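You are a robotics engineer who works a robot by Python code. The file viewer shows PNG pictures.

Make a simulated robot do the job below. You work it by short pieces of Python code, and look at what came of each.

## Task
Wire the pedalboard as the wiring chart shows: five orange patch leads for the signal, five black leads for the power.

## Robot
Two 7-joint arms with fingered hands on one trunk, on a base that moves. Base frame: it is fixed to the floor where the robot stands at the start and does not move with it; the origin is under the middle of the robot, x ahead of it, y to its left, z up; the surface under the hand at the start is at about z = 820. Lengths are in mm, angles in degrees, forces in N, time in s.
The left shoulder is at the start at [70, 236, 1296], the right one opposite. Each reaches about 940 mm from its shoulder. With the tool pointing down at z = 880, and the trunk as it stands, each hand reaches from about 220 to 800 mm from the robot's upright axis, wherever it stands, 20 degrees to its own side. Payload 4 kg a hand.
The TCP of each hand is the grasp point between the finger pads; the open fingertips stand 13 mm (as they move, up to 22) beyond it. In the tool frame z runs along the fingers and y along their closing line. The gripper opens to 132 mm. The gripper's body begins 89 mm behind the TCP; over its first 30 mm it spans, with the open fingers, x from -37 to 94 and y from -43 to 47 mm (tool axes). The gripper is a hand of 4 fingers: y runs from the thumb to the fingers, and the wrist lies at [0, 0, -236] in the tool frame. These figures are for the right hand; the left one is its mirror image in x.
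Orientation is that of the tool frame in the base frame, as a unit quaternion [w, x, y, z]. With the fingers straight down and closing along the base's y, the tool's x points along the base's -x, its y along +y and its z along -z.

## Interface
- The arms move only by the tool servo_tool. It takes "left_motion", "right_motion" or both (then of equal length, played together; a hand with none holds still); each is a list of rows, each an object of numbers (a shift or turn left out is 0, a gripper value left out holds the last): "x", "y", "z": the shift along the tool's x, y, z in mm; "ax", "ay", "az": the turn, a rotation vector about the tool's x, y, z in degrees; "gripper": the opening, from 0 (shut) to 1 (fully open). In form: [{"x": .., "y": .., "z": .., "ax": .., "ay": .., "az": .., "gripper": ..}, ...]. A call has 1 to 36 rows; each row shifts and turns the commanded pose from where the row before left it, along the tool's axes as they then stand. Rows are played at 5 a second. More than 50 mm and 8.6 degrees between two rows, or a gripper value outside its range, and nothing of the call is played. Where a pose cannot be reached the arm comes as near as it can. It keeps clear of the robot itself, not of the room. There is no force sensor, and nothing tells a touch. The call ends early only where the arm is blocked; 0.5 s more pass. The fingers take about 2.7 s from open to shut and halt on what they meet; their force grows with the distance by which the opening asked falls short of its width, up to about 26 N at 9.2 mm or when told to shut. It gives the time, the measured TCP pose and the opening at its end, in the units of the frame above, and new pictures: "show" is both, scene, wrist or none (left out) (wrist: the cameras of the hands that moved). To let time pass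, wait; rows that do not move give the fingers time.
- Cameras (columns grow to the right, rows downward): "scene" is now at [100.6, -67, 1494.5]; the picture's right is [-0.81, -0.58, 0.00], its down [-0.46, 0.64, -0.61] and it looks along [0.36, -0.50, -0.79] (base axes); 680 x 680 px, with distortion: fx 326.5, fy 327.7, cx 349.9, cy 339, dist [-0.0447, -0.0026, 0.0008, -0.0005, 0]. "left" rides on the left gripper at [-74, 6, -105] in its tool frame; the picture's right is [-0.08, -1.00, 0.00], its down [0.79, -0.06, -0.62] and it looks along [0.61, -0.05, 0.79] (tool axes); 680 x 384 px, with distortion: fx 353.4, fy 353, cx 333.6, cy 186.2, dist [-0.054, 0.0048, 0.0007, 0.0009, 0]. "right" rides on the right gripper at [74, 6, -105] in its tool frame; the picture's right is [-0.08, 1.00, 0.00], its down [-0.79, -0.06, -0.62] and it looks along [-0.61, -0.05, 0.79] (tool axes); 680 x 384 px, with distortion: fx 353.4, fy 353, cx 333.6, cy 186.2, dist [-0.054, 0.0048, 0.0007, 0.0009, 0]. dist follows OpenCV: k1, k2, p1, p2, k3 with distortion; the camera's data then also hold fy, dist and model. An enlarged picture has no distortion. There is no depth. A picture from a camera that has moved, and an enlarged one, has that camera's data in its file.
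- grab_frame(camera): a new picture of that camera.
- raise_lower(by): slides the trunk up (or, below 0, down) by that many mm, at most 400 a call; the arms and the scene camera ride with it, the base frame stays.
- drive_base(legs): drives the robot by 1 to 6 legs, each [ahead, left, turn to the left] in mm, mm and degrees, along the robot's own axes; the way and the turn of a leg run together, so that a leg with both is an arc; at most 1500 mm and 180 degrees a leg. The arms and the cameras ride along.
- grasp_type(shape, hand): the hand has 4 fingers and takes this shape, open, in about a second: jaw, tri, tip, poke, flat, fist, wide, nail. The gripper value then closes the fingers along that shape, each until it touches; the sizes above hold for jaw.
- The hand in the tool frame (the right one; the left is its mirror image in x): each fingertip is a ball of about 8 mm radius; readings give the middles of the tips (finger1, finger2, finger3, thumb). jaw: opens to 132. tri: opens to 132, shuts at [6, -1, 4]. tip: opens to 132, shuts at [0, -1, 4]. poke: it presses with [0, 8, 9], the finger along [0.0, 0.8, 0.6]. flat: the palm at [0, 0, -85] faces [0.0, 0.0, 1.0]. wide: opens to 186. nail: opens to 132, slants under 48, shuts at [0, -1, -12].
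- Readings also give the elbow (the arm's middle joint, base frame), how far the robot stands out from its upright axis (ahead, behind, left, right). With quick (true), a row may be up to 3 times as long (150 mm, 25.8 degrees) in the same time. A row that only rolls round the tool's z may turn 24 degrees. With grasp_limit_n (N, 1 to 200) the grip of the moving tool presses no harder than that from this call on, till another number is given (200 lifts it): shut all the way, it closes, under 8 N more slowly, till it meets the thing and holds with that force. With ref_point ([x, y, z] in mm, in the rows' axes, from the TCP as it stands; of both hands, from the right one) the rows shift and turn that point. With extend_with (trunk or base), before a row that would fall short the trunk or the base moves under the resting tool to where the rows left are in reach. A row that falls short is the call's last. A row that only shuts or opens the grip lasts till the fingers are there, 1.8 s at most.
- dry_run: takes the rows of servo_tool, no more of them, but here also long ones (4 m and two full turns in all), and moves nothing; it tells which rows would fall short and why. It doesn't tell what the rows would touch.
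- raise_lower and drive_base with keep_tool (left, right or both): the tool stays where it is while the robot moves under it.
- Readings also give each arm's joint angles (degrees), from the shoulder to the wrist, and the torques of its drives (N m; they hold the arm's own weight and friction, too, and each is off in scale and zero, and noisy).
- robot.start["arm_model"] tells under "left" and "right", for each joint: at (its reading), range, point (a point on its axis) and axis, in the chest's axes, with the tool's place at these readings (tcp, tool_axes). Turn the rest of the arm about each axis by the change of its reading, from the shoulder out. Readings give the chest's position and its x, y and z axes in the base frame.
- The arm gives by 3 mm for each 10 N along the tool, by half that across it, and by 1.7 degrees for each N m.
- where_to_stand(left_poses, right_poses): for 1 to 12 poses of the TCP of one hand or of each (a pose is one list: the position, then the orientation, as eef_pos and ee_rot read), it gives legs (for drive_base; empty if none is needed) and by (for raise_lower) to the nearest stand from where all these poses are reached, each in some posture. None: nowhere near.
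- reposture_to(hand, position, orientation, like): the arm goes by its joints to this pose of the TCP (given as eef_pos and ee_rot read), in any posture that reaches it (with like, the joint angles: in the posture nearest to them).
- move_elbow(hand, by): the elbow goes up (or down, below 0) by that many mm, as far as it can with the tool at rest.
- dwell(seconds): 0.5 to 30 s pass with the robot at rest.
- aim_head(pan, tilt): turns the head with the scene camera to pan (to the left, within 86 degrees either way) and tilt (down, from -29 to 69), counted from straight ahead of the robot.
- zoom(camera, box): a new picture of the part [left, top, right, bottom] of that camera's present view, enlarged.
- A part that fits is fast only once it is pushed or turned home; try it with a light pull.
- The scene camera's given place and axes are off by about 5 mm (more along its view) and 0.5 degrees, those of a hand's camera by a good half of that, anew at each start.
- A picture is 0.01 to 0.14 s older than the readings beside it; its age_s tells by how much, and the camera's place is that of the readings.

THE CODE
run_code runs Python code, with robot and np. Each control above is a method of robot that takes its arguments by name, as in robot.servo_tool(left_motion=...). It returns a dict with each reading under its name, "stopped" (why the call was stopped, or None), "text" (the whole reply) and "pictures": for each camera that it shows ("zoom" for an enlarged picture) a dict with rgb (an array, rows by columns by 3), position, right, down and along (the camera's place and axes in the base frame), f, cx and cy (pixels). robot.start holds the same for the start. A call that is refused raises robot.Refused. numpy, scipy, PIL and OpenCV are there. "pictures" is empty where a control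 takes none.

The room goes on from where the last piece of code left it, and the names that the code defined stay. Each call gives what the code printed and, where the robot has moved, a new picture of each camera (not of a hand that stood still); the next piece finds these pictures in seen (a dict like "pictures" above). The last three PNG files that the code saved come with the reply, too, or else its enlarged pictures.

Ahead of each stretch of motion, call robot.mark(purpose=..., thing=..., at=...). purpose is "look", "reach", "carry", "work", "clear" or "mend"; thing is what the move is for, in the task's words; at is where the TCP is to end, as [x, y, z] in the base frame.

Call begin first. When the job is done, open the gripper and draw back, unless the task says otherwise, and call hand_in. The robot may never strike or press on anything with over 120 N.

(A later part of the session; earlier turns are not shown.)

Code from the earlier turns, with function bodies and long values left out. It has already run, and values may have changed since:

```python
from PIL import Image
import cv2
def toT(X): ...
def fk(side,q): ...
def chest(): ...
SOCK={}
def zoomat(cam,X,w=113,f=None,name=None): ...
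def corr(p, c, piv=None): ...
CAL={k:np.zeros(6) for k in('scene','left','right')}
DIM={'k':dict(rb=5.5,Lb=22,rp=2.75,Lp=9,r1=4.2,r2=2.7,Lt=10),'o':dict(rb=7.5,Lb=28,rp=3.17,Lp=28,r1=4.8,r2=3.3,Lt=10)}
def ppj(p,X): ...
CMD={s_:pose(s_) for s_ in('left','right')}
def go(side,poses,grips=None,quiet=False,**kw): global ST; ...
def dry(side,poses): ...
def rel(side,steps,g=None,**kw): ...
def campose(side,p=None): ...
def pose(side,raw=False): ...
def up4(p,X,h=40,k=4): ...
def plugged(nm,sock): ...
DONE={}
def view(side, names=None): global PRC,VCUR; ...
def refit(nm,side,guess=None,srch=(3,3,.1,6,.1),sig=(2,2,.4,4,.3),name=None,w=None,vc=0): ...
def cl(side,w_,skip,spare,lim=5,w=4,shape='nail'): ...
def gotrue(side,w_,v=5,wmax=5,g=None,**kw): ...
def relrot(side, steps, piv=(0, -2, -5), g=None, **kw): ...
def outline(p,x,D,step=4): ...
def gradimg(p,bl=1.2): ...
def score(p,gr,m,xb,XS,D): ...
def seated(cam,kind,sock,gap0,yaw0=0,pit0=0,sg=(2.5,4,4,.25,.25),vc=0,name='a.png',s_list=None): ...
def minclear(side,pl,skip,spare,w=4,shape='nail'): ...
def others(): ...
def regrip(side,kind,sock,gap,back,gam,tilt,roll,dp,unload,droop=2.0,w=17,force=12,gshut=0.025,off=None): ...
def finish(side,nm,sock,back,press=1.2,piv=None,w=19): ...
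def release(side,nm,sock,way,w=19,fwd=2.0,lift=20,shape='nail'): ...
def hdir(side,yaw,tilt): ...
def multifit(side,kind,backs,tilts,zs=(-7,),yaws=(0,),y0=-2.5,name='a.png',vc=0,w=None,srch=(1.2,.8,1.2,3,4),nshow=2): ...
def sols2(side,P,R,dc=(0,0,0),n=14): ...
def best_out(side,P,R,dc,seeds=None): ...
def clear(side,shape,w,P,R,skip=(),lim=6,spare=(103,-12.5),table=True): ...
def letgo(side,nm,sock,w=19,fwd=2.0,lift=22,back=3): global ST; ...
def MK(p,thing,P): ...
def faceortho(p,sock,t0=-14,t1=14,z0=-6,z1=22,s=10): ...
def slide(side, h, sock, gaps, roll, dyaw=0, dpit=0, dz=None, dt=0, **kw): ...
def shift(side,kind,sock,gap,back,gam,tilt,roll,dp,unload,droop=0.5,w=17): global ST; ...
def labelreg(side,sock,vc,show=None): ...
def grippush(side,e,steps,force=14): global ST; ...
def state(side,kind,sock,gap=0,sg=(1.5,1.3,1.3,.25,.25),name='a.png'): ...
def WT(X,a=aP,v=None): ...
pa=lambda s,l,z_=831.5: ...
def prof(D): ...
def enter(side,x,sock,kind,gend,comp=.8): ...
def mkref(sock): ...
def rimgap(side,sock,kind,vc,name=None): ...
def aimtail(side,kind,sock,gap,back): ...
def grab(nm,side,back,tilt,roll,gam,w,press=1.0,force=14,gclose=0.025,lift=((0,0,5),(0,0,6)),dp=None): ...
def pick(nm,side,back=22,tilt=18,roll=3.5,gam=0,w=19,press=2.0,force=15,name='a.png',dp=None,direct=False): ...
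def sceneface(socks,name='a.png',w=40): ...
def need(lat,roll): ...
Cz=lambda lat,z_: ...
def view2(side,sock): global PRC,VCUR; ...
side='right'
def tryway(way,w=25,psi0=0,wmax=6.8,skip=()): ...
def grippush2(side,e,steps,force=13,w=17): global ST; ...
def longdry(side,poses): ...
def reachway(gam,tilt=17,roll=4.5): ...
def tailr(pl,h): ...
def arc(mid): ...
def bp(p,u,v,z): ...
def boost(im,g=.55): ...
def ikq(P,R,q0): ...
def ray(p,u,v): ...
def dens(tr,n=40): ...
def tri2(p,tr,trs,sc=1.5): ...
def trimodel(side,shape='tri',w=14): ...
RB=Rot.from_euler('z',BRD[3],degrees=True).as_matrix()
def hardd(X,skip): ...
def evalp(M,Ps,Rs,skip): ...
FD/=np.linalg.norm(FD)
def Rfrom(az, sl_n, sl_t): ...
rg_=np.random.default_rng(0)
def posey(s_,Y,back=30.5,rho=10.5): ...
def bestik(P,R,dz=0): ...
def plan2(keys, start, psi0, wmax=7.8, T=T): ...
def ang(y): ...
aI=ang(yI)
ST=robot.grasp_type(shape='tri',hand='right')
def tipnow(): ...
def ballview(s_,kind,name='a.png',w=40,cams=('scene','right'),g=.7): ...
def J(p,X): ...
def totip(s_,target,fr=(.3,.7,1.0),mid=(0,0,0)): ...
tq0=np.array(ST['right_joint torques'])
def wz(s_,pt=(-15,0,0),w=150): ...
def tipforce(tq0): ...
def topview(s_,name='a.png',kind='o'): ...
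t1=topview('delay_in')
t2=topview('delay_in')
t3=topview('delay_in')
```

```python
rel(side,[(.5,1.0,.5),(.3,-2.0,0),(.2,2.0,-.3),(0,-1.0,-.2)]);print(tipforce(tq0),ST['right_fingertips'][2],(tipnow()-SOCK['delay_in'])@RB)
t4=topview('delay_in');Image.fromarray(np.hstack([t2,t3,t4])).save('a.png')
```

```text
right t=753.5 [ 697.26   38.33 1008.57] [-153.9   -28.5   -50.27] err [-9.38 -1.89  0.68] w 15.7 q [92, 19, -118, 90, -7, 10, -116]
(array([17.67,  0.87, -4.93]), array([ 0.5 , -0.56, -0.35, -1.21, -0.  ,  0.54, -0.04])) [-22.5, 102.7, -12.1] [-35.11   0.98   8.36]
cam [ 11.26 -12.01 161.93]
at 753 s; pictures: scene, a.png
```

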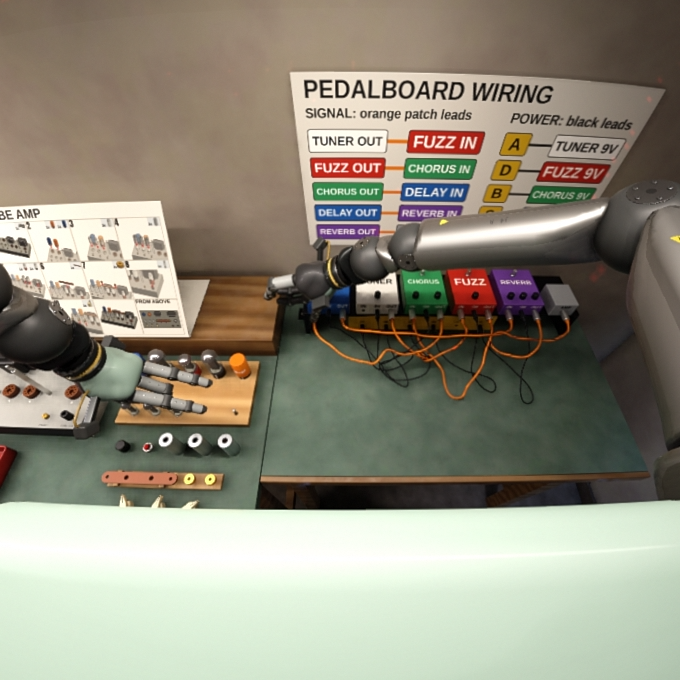

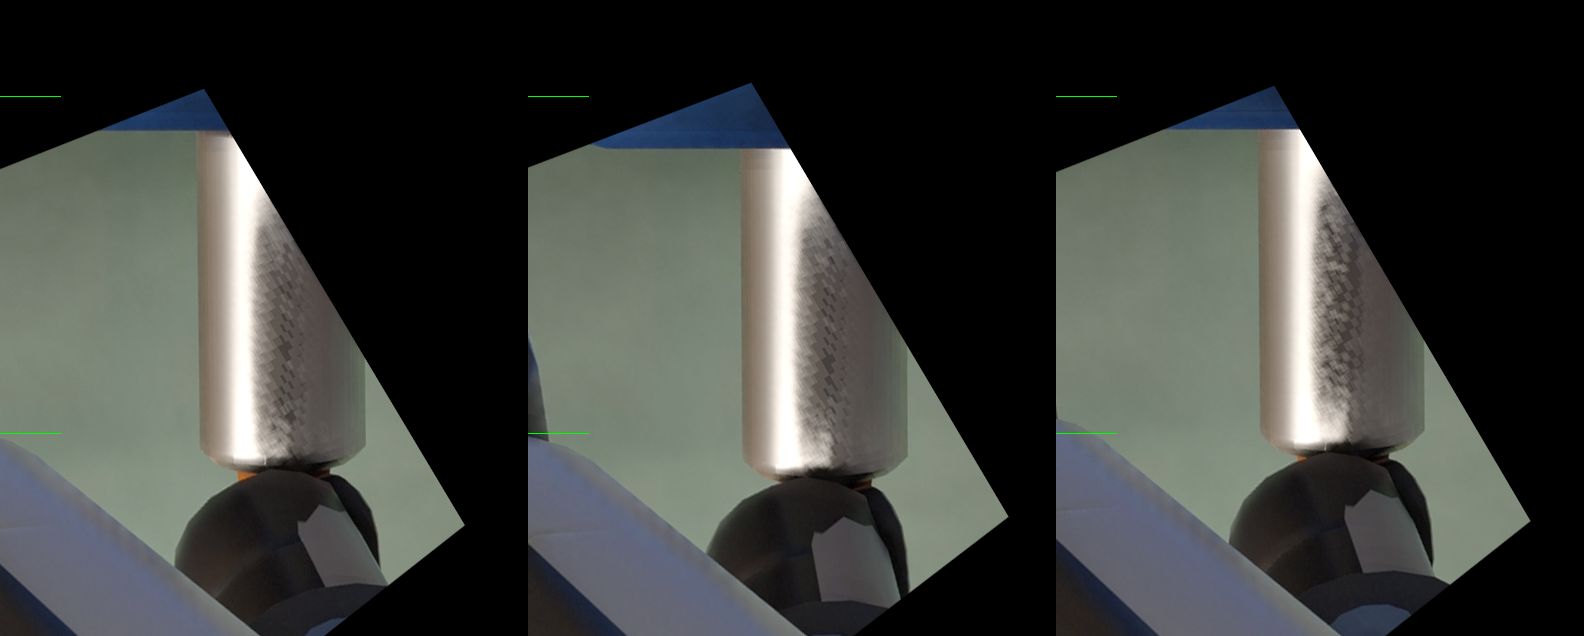

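```python
T=np.array([-23,102.4,-12.0]);M=trimodel('right','tri',16)
for s_ in ('C','D','F'):
  for az in (95,105,115):
    pop=np.c_[np.full(1500,az),rg_.uniform(0,30,1500),rg_.uniform(-10,35,1500),np.full(1500,90)]
    for sh in (5,2,0):
        sc=[]
        for bk,rho in ((42,6),(38,5),(31,10)):
            Ps,Rs=posey(s_,pop,bk,rho);hd,sd=evalp(M,Ps,Rs,(DONE[s_],));sc.append((hd,sd))
        hd=np.min([s[0] for s in sc],0);sd=np.min([s[1] for s in sc[:2]],0);sc=np.minimum(hd,sd+3);o=np.argsort(-sc)[:15];b=(pop[o[0]].copy(),hd[o[0]],sd[o[0]])
        if sh:pop=pop[o[rg_.integers(0,15,300)]]+rg_.normal(size=(300,4))*[0,1,1,0]*sh*.6;pop[0]=b[0]
    Ps,Rs=posey(s_,b[0],40,5.5);m0,q=bestik(Ps[0],Rs[0]);print(s_,np.round(b[0]),'hard %.1f soft %.1f'%b[1:],'ik %.0f'%m0,np.round(q).astype(int),np.round(ang(b[0])))
```

```text
C [95. 21. 16. 90.] hard 2.8 soft -0.1 ik 23 [  86   49 -124   91    0   33 -140] [218. -39. -53.]
C [105.  19.  16.  90.] hard 3.7 soft 0.6 ik 22 [  88   46 -125   88   -5   40 -146] [225. -37. -51.]
C [115.  15.  18.  90.] hard 3.4 soft 0.4 ik 21 [  89   41 -126   81  -11   51 -151] [232. -34. -51.]
D [95. 21. 17. 90.] hard 3.8 soft 0.8 ik 21 [  87   54 -126   88    1   41 -143] [219. -40. -54.]
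D [105.  18.  37.  90.] hard 5.2 soft 2.2 ik 24 [  73   49 -116   67    7   75 -148] [257. -65. -60.]
D [115.  16.  35.  90.] hard 5.6 soft 2.5 ik 14 [  79   45 -123   66    0   77 -158] [260. -60. -56.]
F [95. 17.  9. 90.] hard -1.5 soft -4.6 ik 16 [  92   58 -131   81   -9   50 -147] [208. -29. -50.]
F [105.  15.  11.  90.] hard -0.2 soft -3.3 ik 14 [  93   53 -133   75  -14   59 -155] [216. -27. -49.]
F [115.  11.  15.  90.] hard 1.2 soft -1.8 ik 9 [  92   47 -136   65  -18   73 -163] [227. -27. -52.]
at 753 s; pictures: none, as the robot has not moved
```

```python
yC=(105,19,16);RC=Rfrom(*yC);aC=ang(yC);dC=RC@FD;BC=SOCK['C']+RB@[-43,0,6.5]
P,R=CMD[side];P1=P+[-7,0,1.5];P2=P+[-17,0,4.5];bias=np.array([1.5,-2.5,.5])
keys=[(P2+R@T+[-10,-14,32],aI,16),([672,-170,975],(aI+aC)/2,40),(BC-100*dC-bias+[0,8,0],aC,30),(BC-78*dC-bias,aC,10)]
pl=[(P1,R),(P2,R)]+plan2(keys,(P2,R),211);hd,sd=evalp(M,np.array([p for p,_ in pl]),np.array([r for _,r in pl]),());print(len(pl),np.round(hd),np.round(sd));d=dry(side,pl);print(d)
if 'every row' in d:
    MK('mend','black plug in supply socket C, not quite home',BC-RC@T);go(side,pl)
    sceneface(['delay_in','delay_9v','delay_out','C'],'b.png');ballview('C','k',w=60,cams=('scene',))
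```

```text
15 [-5.  1.  8. 23. 36. 44. 50. 56. 54. 51. 52. 49. 44. 36. 33.] [61. 61. 62. 63. 61. 44. 40. 40. 41. 39. 35. 31. 21. 13.  9.]
every row is in reach
right t=757.4 [ 641.13 -225.37 1021.29] [-135.74  -36.27  -50.75] err [-1.18 -1.69 -1.18] w 15.7 q [98, 56, -125, 102, -13, 38, -145]
tip - socket [-70.49 -21.42  76.23]
at 757 s; pictures: scene, right, b.png, a.png
```

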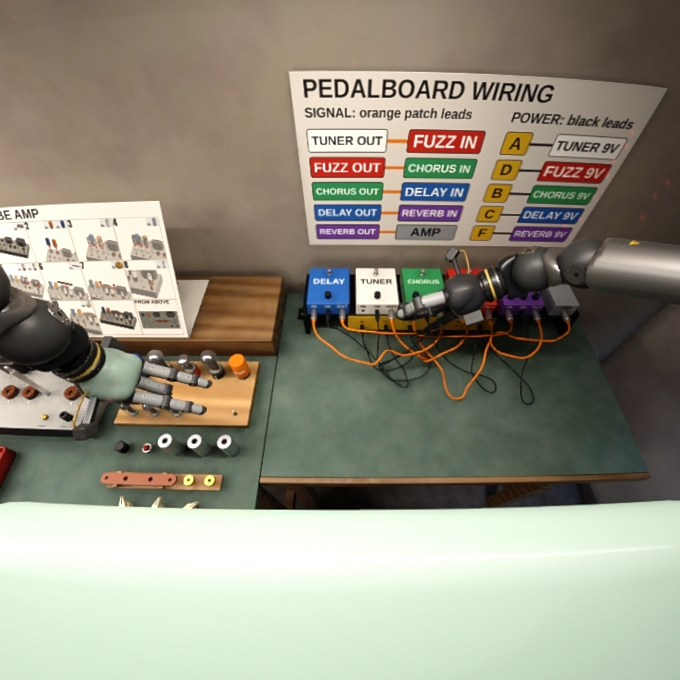

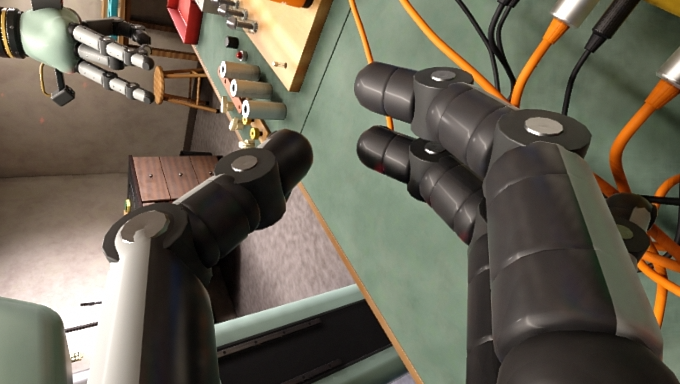

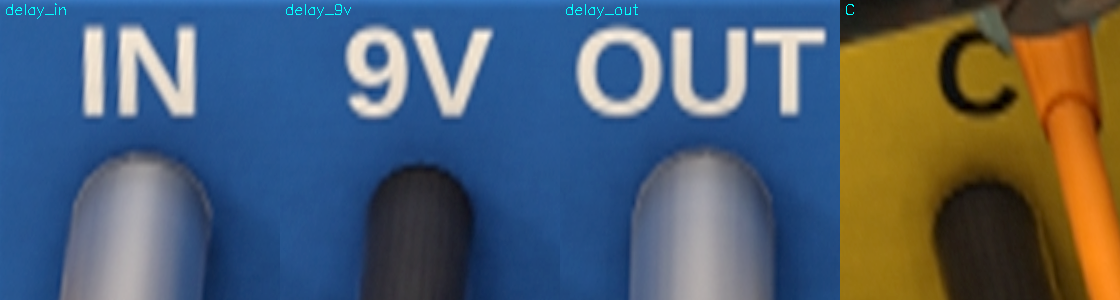

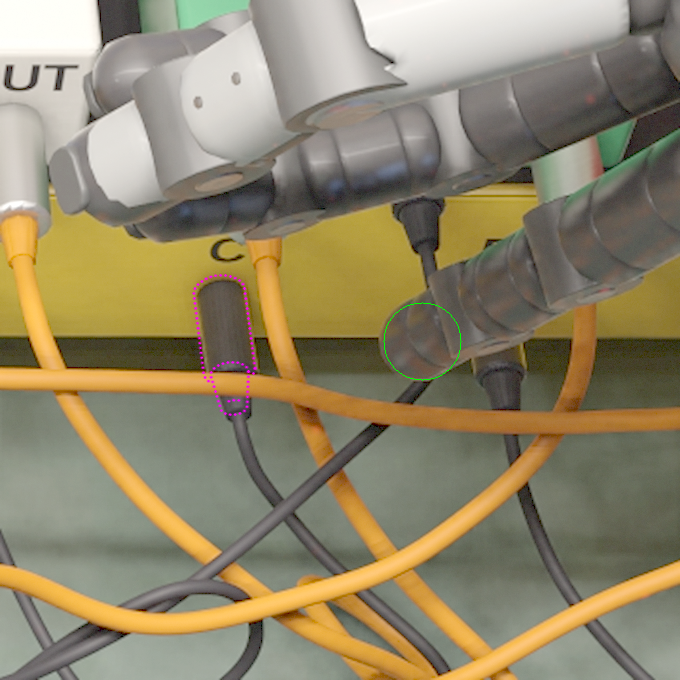

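```python
DEL=np.array([0,.5,0])
e0=(BC-78*dC)-(tipnow()+DEL);print(e0);e0=e0*.8
P,R=CMD[side];pl=[(P+e0*min(1,s/10)+dC*s,R) for s in (4,12,22,32,42,52,60,66,69)]
hd,sd=evalp(M,np.array([p+(pose(side)[0]-P) for p,_ in pl]),np.array([r for _,r in pl]),());print(np.round(hd,1),np.round(sd,1));d=dry(side,pl);print(d)
if 'every row' in d:
    go(side,pl);ballview('C','k',w=45);tq0=np.array(ST['right_joint torques']);print(ST['right_fingertips'][2])
```

```text
[3.11 0.34 1.45]
[30.7 24.4 19.5 17.  16.8 16.5 16.2 11.7  9.2] [ 5.5  2.8  2.3  0.1 -0.2 -0.4 -0.6 -0.6 -0.9]
every row is in reach
right t=759.7 [ 667.52 -207.64  960.13] [-135.73  -36.22  -50.72] err [ 1.04 -2.29 -0.53] w 15.7 q [89, 48, -124, 92, -8, 38, -146]
tip - socket [-44.15  -3.56  15.12]
[-23.1, 103.3, -13.2]
at 760 s; pictures: scene, right, a.png
```

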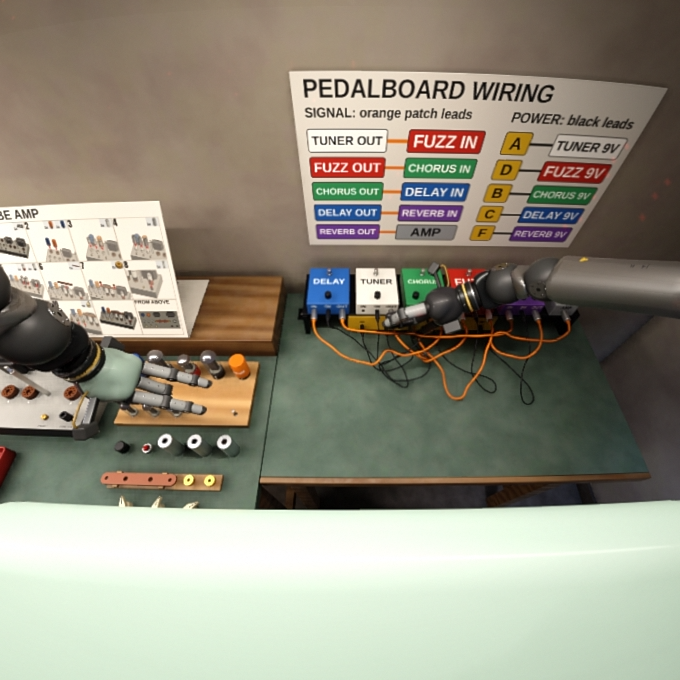

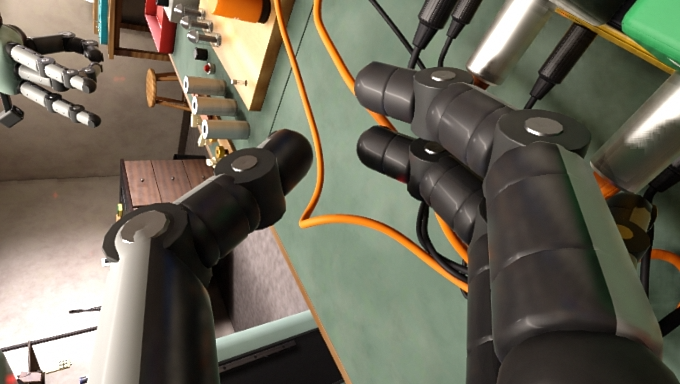

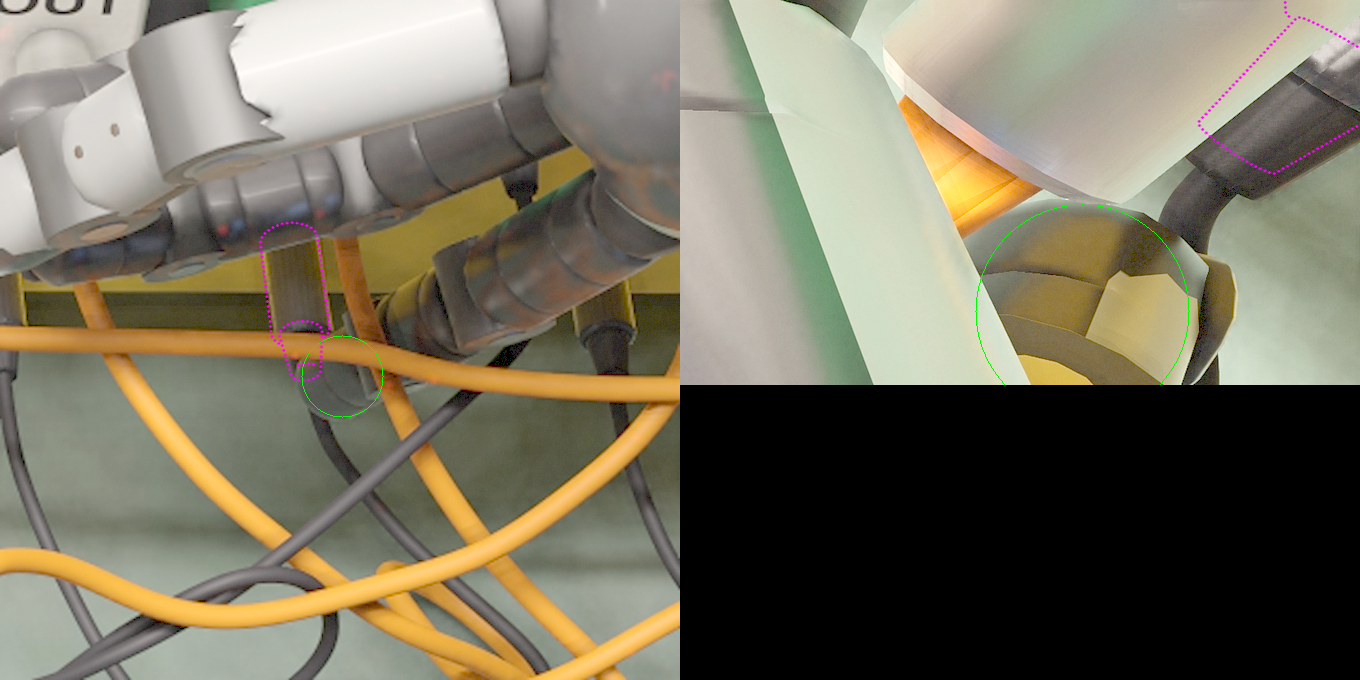

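```python
def wtop(s_,cal=None,z=0,n0=6,n1=-52,kind='k'):
    p=corr(zoomat(side,SOCK[s_]+[-26,0,0],190),CAL[side]);ns=np.arange(n0,n1,-1/12);ts=np.arange(22,-18,-1/12);TT,NN=np.meshgrid(ts,ns)
    X=SOCK[s_]+np.stack([NN,TT,0*TT+z],-1)@RB.T;U=ppj(p,X);im=boost(cv2.remap(p['rgb'],U[...,0].astype(np.float32),U[...,1].astype(np.float32),cv2.INTER_LINEAR),.6).copy()
    for n_ in (0,-DIM[kind]['Lb'],-DIM[kind]['Lb']-DIM[kind]['Lt']):cv2.line(im,(0,int((n0-n_)*12)),(60,int((n0-n_)*12)),(0,255,0),1)
    print('cam',toT(p['position'])-SOCK[s_]);return im
u0=wtop('C')
MK('work','black plug in supply socket C (press home)',CMD[side][0]+[9,2,-11.6])
rel(side,[(0,.8,-3.5),(0,.9,-4.5),(.3,.3,-2.8),(2.2,0,-.2),(2.4,0,-.2),(2.2,0,-.2),(1.9,0,-.2)]);print(tipforce(tq0),ST['right_fingertips'][2])
ballview('C','k',w=45);u1=wtop('C');Image.fromarray(np.hstack([u0,u1])).save('b.png')
```

```text
cam [ -4.97 -14.67 170.89]
right t=761.5 [ 671.99 -206.91  948.52] [-137.25  -34.9   -51.38] err [-3.49 -3.55 -0.55] w 15.6 q [87, 46, -123, 89, -7, 39, -145]
(array([ 5.15, -1.81,  1.39]), array([-0.1 , -0.31, -0.04, -0.23,  0.05, -0.01,  0.02])) [-22.1, 100.5, -10.8]
tip - socket [-42.09   0.42   4.48]
cam [  0.2  -14.38 158.2 ]
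at 761 s; pictures: scene, right, a.png, b.png
```

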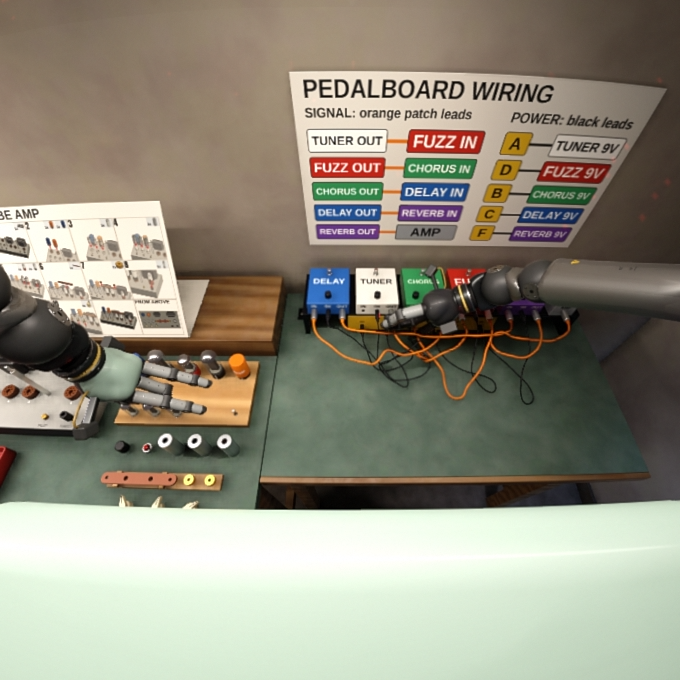

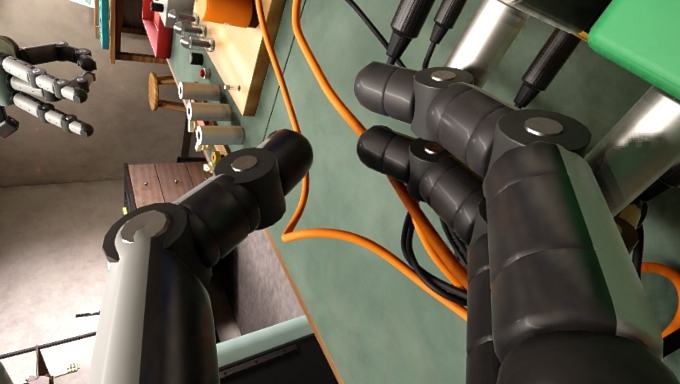

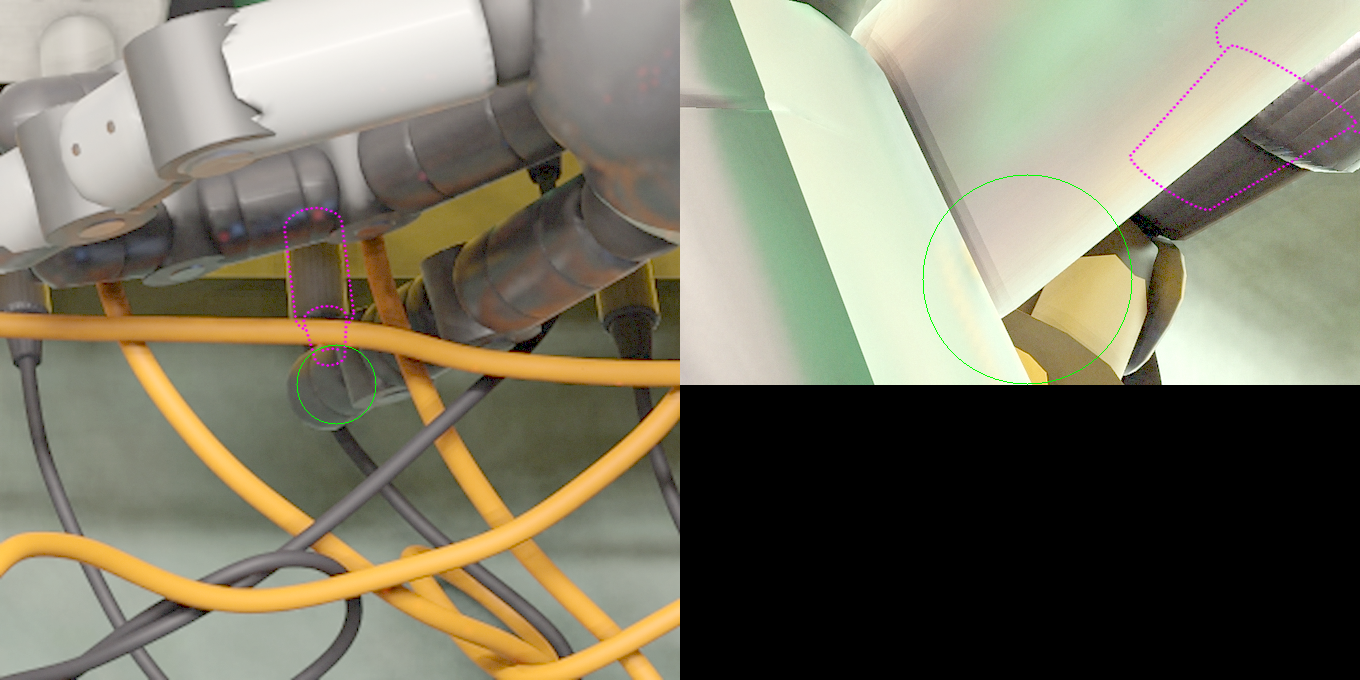

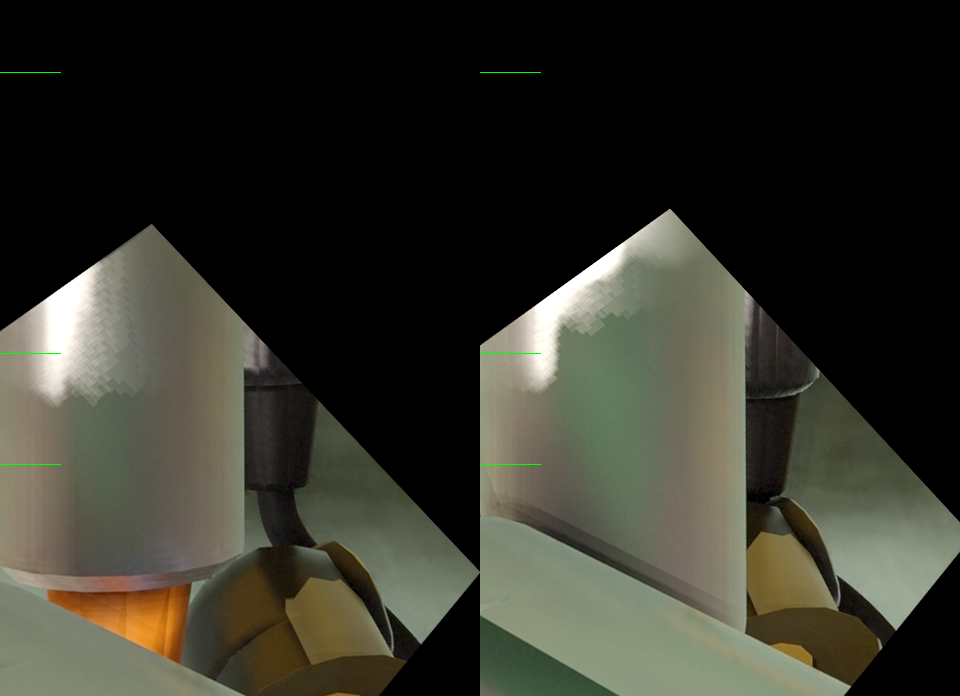

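```python
rel(side,[(2.2,-.3,-.2),(2.0,-.3,-.2),(1.4,.7,.3),(.8,-1.3,-.3),(.5,1.2,-.3),(.3,-.6,.3)]);print(tipforce(tq0),ST['right_fingertips'][2])
ballview('C','k',w=45);u2=wtop('C');Image.fromarray(np.hstack([u0,u1,u2])).save('b.png')
```

```text
right t=763.2 [ 676.05 -205.05  947.07] [-139.38  -33.07  -52.42] err [-6.63 -1.09 -1.6 ] w 15.6 q [87, 46, -123, 88, -7, 40, -144]
(array([13.03, -2.31, -0.07]), array([ 0.15, -0.13, -0.23, -0.17,  0.01,  0.07, -0.01])) [-22.5, 102.1, -11.7]
tip - socket [-40.65   0.47   1.49]
cam [  5.1  -13.19 154.98]
at 763 s; pictures: scene, right, a.png, b.png
```

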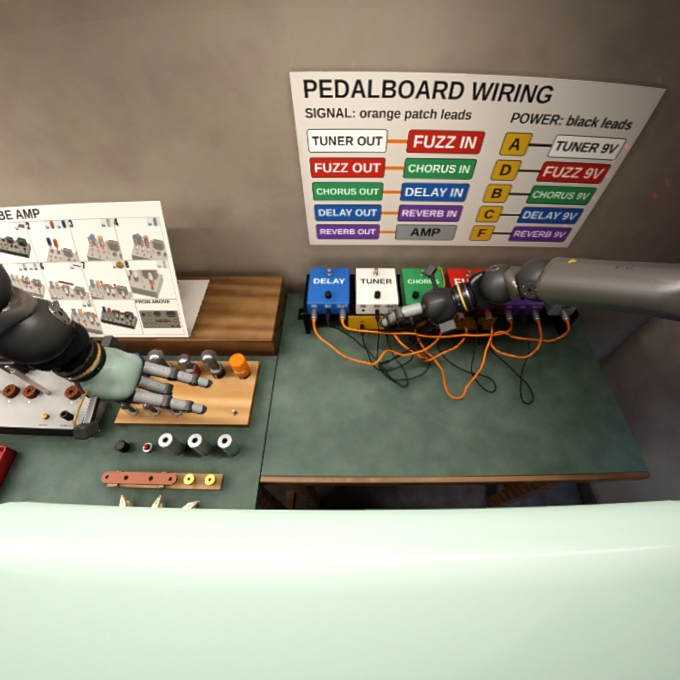

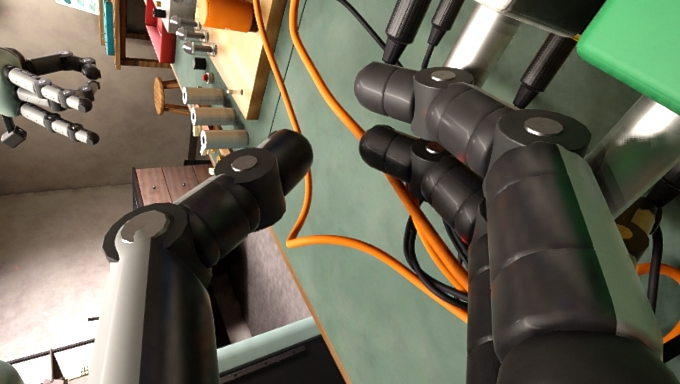

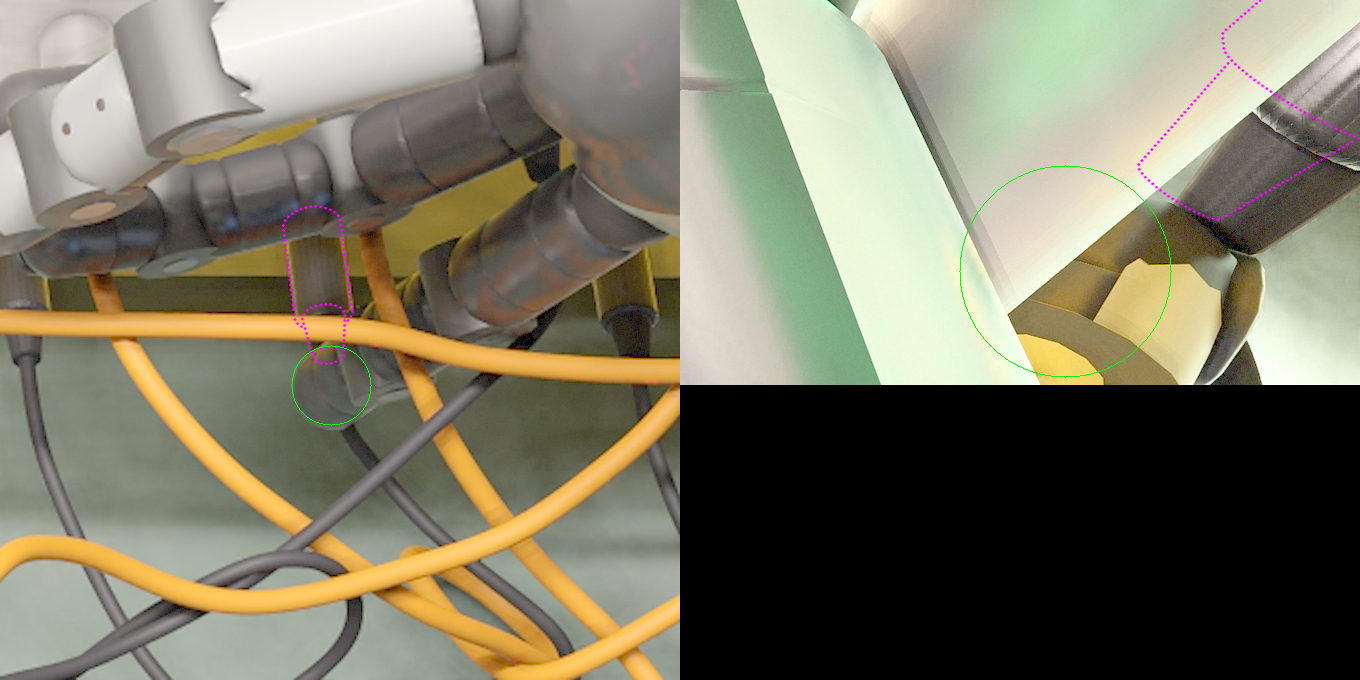

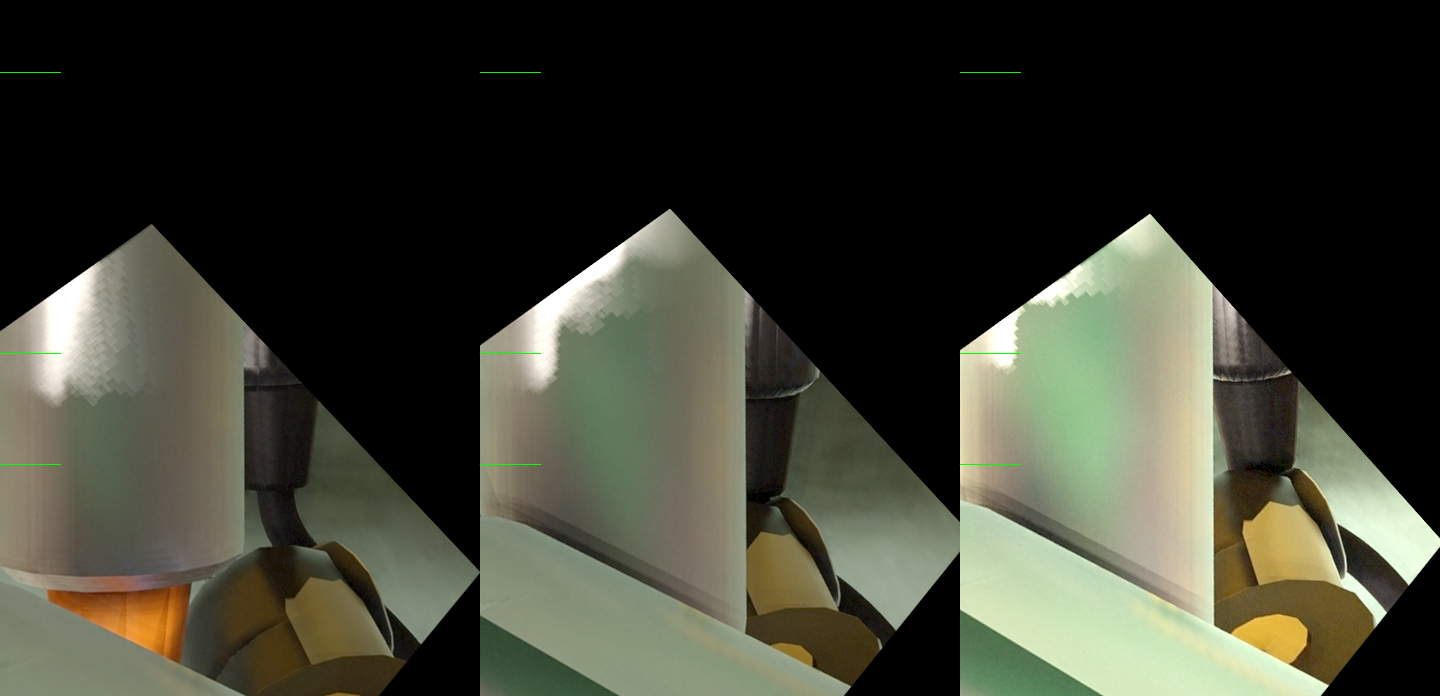

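```python
def rowtop(socks,name='a.png',z=0):
    ims=[];f=corr(robot.grab_frame(camera=side)['pictures'][side],CAL[side])
    for s_ in socks:
        p=corr(zoomat(side,SOCK[s_]+[-24,0,0],150,f),CAL[side]);ns=np.arange(2,-40,-1/16);ts=np.arange(11,-11,-1/16);TT,NN=np.meshgrid(ts,ns)
        X=SOCK[s_]+np.stack([NN,TT,0*TT+z],-1)@RB.T;U=ppj(p,X);im=boost(cv2.remap(p['rgb'],U[...,0].astype(np.float32),U[...,1].astype(np.float32),cv2.INTER_LINEAR),.6).copy()
        for n_ in (0,-23.5,-32.7):cv2.line(im,(0,int((2-n_)*16)),(50,int((2-n_)*16)),(0,255,0),1)
        cv2.putText(im,s_,(4,20),0,.7,(0,255,255),1);ims.append(im)
    print(toT(f['position'])-SOCK[socks[-1]]);im=np.hstack(ims);Image.fromarray(im).save(name);return im
r1=rowtop(['A','B','C'])
```

```text
[  5.1  -13.19 154.98]
at 763 s; pictures: a.png
```

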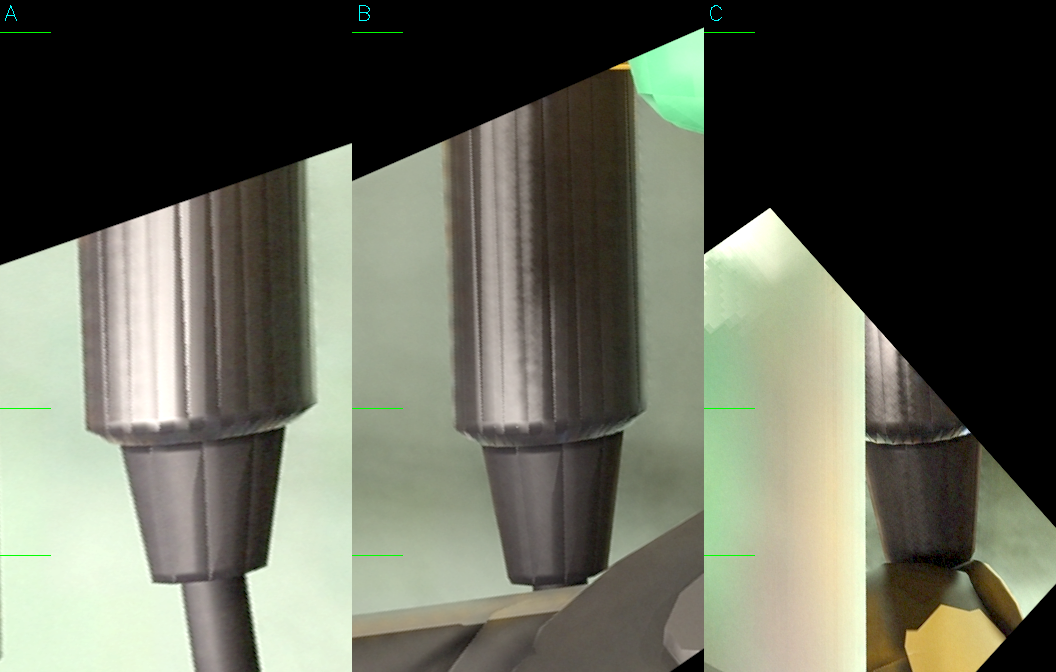

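```python
yD=(104,18,21);RD=Rfrom(*yD);aD=ang(yD);dD=RD@FD;BD=SOCK['D']+RB@[-43.5,-.7,5.5];bias=np.array([.8,-1.4,-.7])
P,R=CMD[side];P1=P+[-7,0,.8];P2=P+[-14.5,0,3];t2_=P2+R@T;print('unloaded tip',t2_+bias-SOCK['C'])
keys=[(t2_-25*dC+[1.5,0,0],aC,12),(t2_-70*dC+[1.5,0,0],aC,16),((t2_-92*dC+BD-bias-92*dD)/2+[2,0,3],(aC+aD)/2,22),(BD-bias-72*dD,aD,22),(BD-bias-40*dD,aD,14),(BD-bias-10*dD,aD,10)]
pl=[(P1,R),(P2,R)]+plan2(keys,(P2,R),225,T=T);hd,sd=evalp(M,np.array([p+bias for p,_ in pl]),np.array([r for _,r in pl]),());print(len(pl),np.round(hd),np.round(sd,1));d=dry(side,pl);print(d)
print([np.round(p+bias+r@T).astype(int).tolist() for p,r in pl])
```

```text
unloaded tip [-42.51   0.52   6.19]
18 [-6.  2.  5. 15. 15. 15. 19. 27. 35. 36. 31. 26. 20. 17. 16. 16. 14. 10.] [ 1.6 -0.2  0.2  1.   1.4  1.   4.3  8.9 20.3 24.9 18.2  5.5  2.8  3.   2.8  2.4  2.1  2. ]
every row is in reach
[[702, -267, 867], [694, -267, 869], [693, -269, 875], [690, -272, 885], [687, -275, 897], [682, -278, 910], [677, -282, 924], [672, -290, 938], [669, -306, 949], [668, -326, 955], [669, -344, 946], [673, -353, 931], [676, -349, 919], [680, -344, 908], [683, -340, 898], [686, -337, 890], [689, -333, 882], [690, -332, 878]]
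at 763 s; pictures: scene
```

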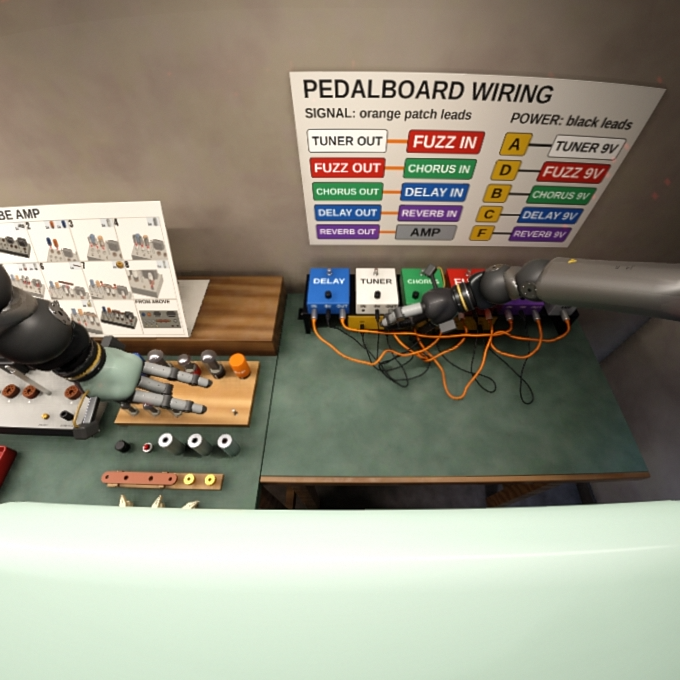

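```python
MK('mend','black plug in supply socket D, not quite home',BD-RD@T);go(side,pl)
ballview('D','k',w=45);tq0=np.array(ST['right_joint torques']);print(ST['right_fingertips'][2]);r0=rowtop(['B','C','D'],'b.png')
```

```text
right t=767.3 [ 664.39 -278.    965.46] [-130.3   -41.46  -54.67] err [-0.21 -2.13  0.14] w 15.7 q [88, 53, -125, 86, -5, 52, -149]
tip - socket [-46.04  -4.58  14.73]
[-22.3, 103.2, -11.9]
Traceback (most recent call last):
  File "code391", line 2, in <module>
    ballview('D','k',w=45);tq0=np.array(ST['right_joint torques']);print(ST['right_fingertips'][2]);r0=rowtop(['B','C','D'],'b.png')
                                                                                                       ~~~~~~^^^^^^^^^^^^^^^^^^^^^^^
  File "code389", line 4, in rowtop
    p=corr(zoomat(side,SOCK[s_]+[-24,0,0],150,f),CAL[side]);ns=np.arange(2,-40,-1/16);ts=np.arange(11,-11,-1/16);TT,NN=np.meshgrid(ts,ns)
  File "code17", line 13, in corr
    R=np.stack([p['right'],p['down'],p['along']],1);U,_,Vt=np.linalg.svd(R);R=U@Vt
                ~^^^^^^^^^
TypeError: 'NoneType' object is not subscriptable
at 767 s; pictures: scene, right, a.png
```

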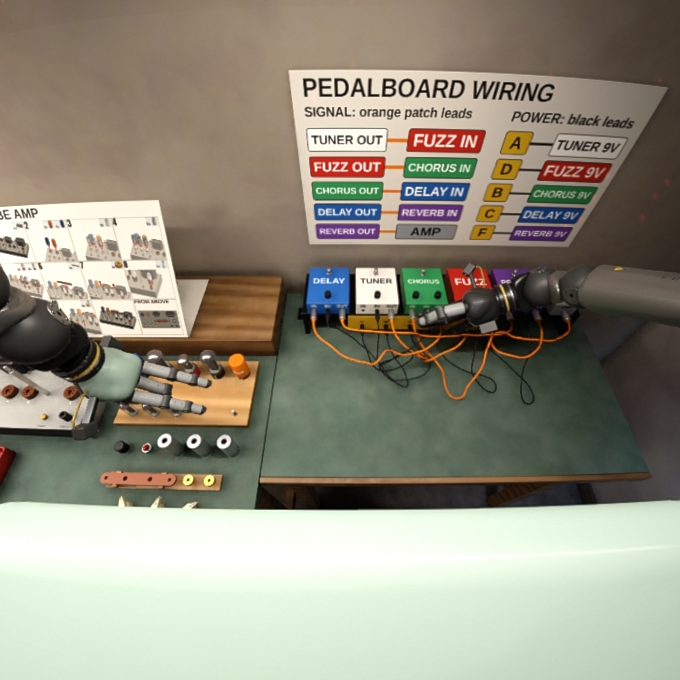

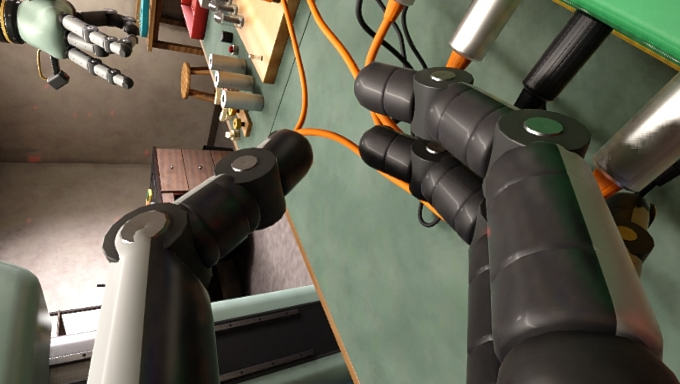

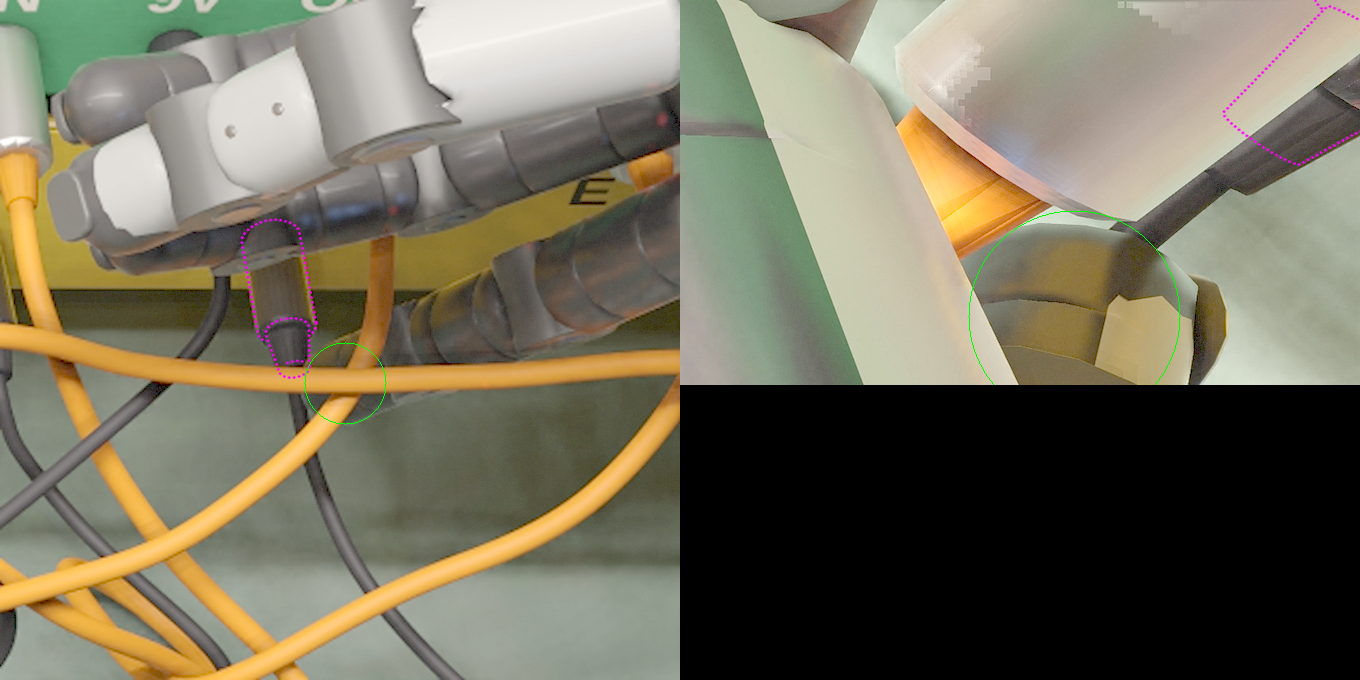

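```python
MK('work','black plug in supply socket D (press home)',CMD[side][0]+[16,3.4,-11])
rel(side,[(0,1.5,-3.3),(0,1.5,-4.4),(.3,.4,-2.7),(2.2,0,-.2),(2.4,0,-.1),(2.3,0,-.1),(2.2,0,-.1)]);print(tipforce(tq0),ST['right_fingertips'][2])
ballview('D','k',w=45);u1=wtop('D');Image.fromarray(u1).save('b.png')
```

```text
right t=769.0 [ 672.46 -274.84  954.32] [-131.51  -40.44  -55.2 ] err [-1.55 -2.38 -0.1 ] w 15.7 q [86, 52, -124, 83, -4, 52, -149]
(array([3.68, 0.15, 0.21]), array([-0.51, -0.8 ,  0.16, -0.56, -0.  ,  0.08,  0.01])) [-22.7, 102.6, -11.1]
tip - socket [-40.2   -0.84   3.34]
cam [  3.3 -26.9 156.7]
at 769 s; pictures: scene, right, a.png, b.png
```

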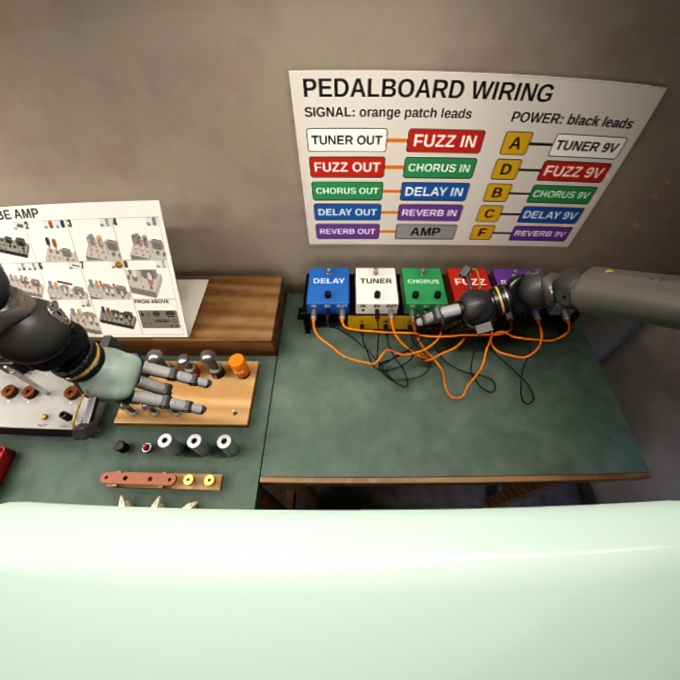

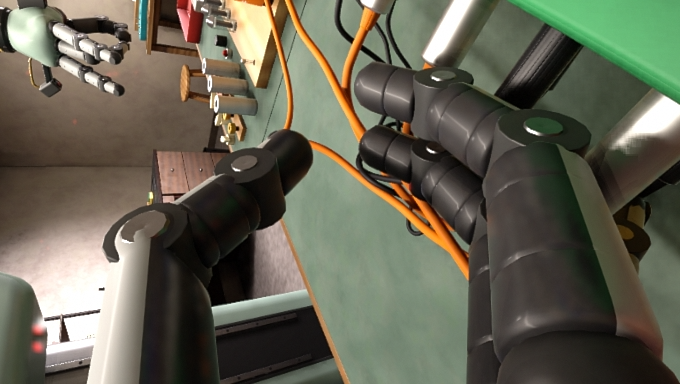

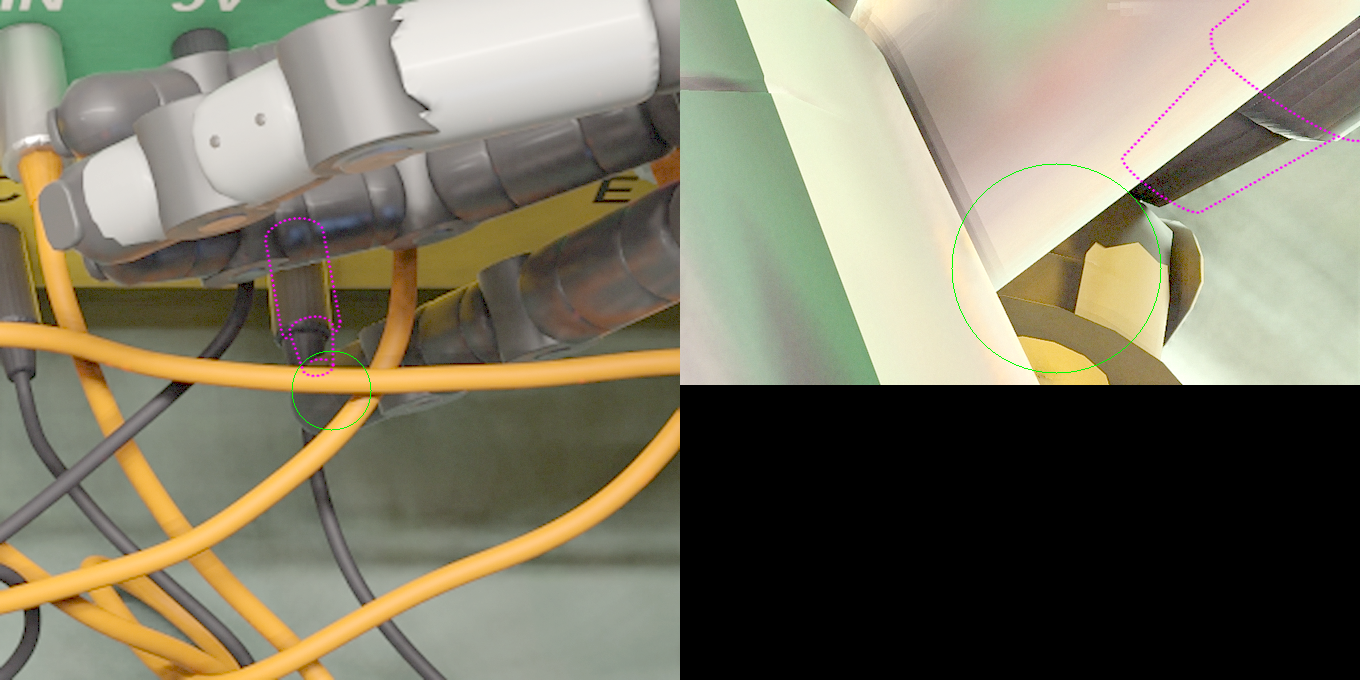

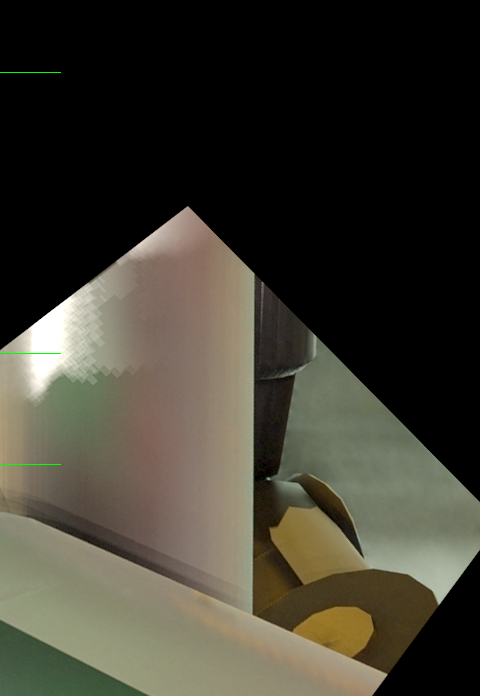

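```python
rel(side,[(2.6,-.2,-.1),(2.5,-.2,-.1),(1.6,.7,.3),(.9,-1.3,-.3),(.5,1.2,-.3),(.3,-.6,.3)]);print(tipforce(tq0),ST['right_fingertips'][2])
ballview('D','k',w=45);u2=wtop('D');Image.fromarray(np.hstack([u1,u2])).save('b.png');r1=rowtop(['C','D'],'c.png')
```

```text
right t=770.6 [ 681.95 -275.72  953.78] [-131.44  -40.59  -54.58] err [-0.46 -2.85 -0.45] w 15.6 q [86, 50, -124, 81, -4, 53, -149]
(array([ 1.97,  0.75, -1.33]), array([-0.57, -1.09, -0.04, -0.74,  0.09,  0.06,  0.03])) [-22.3, 99.8, -9.3]
tip - socket [-30.88   0.57   4.97]
cam [ 12.04 -27.26 157.25]
[ 12.04 -27.26 157.25]
at 771 s; pictures: scene, right, a.png, b.png, c.png
```

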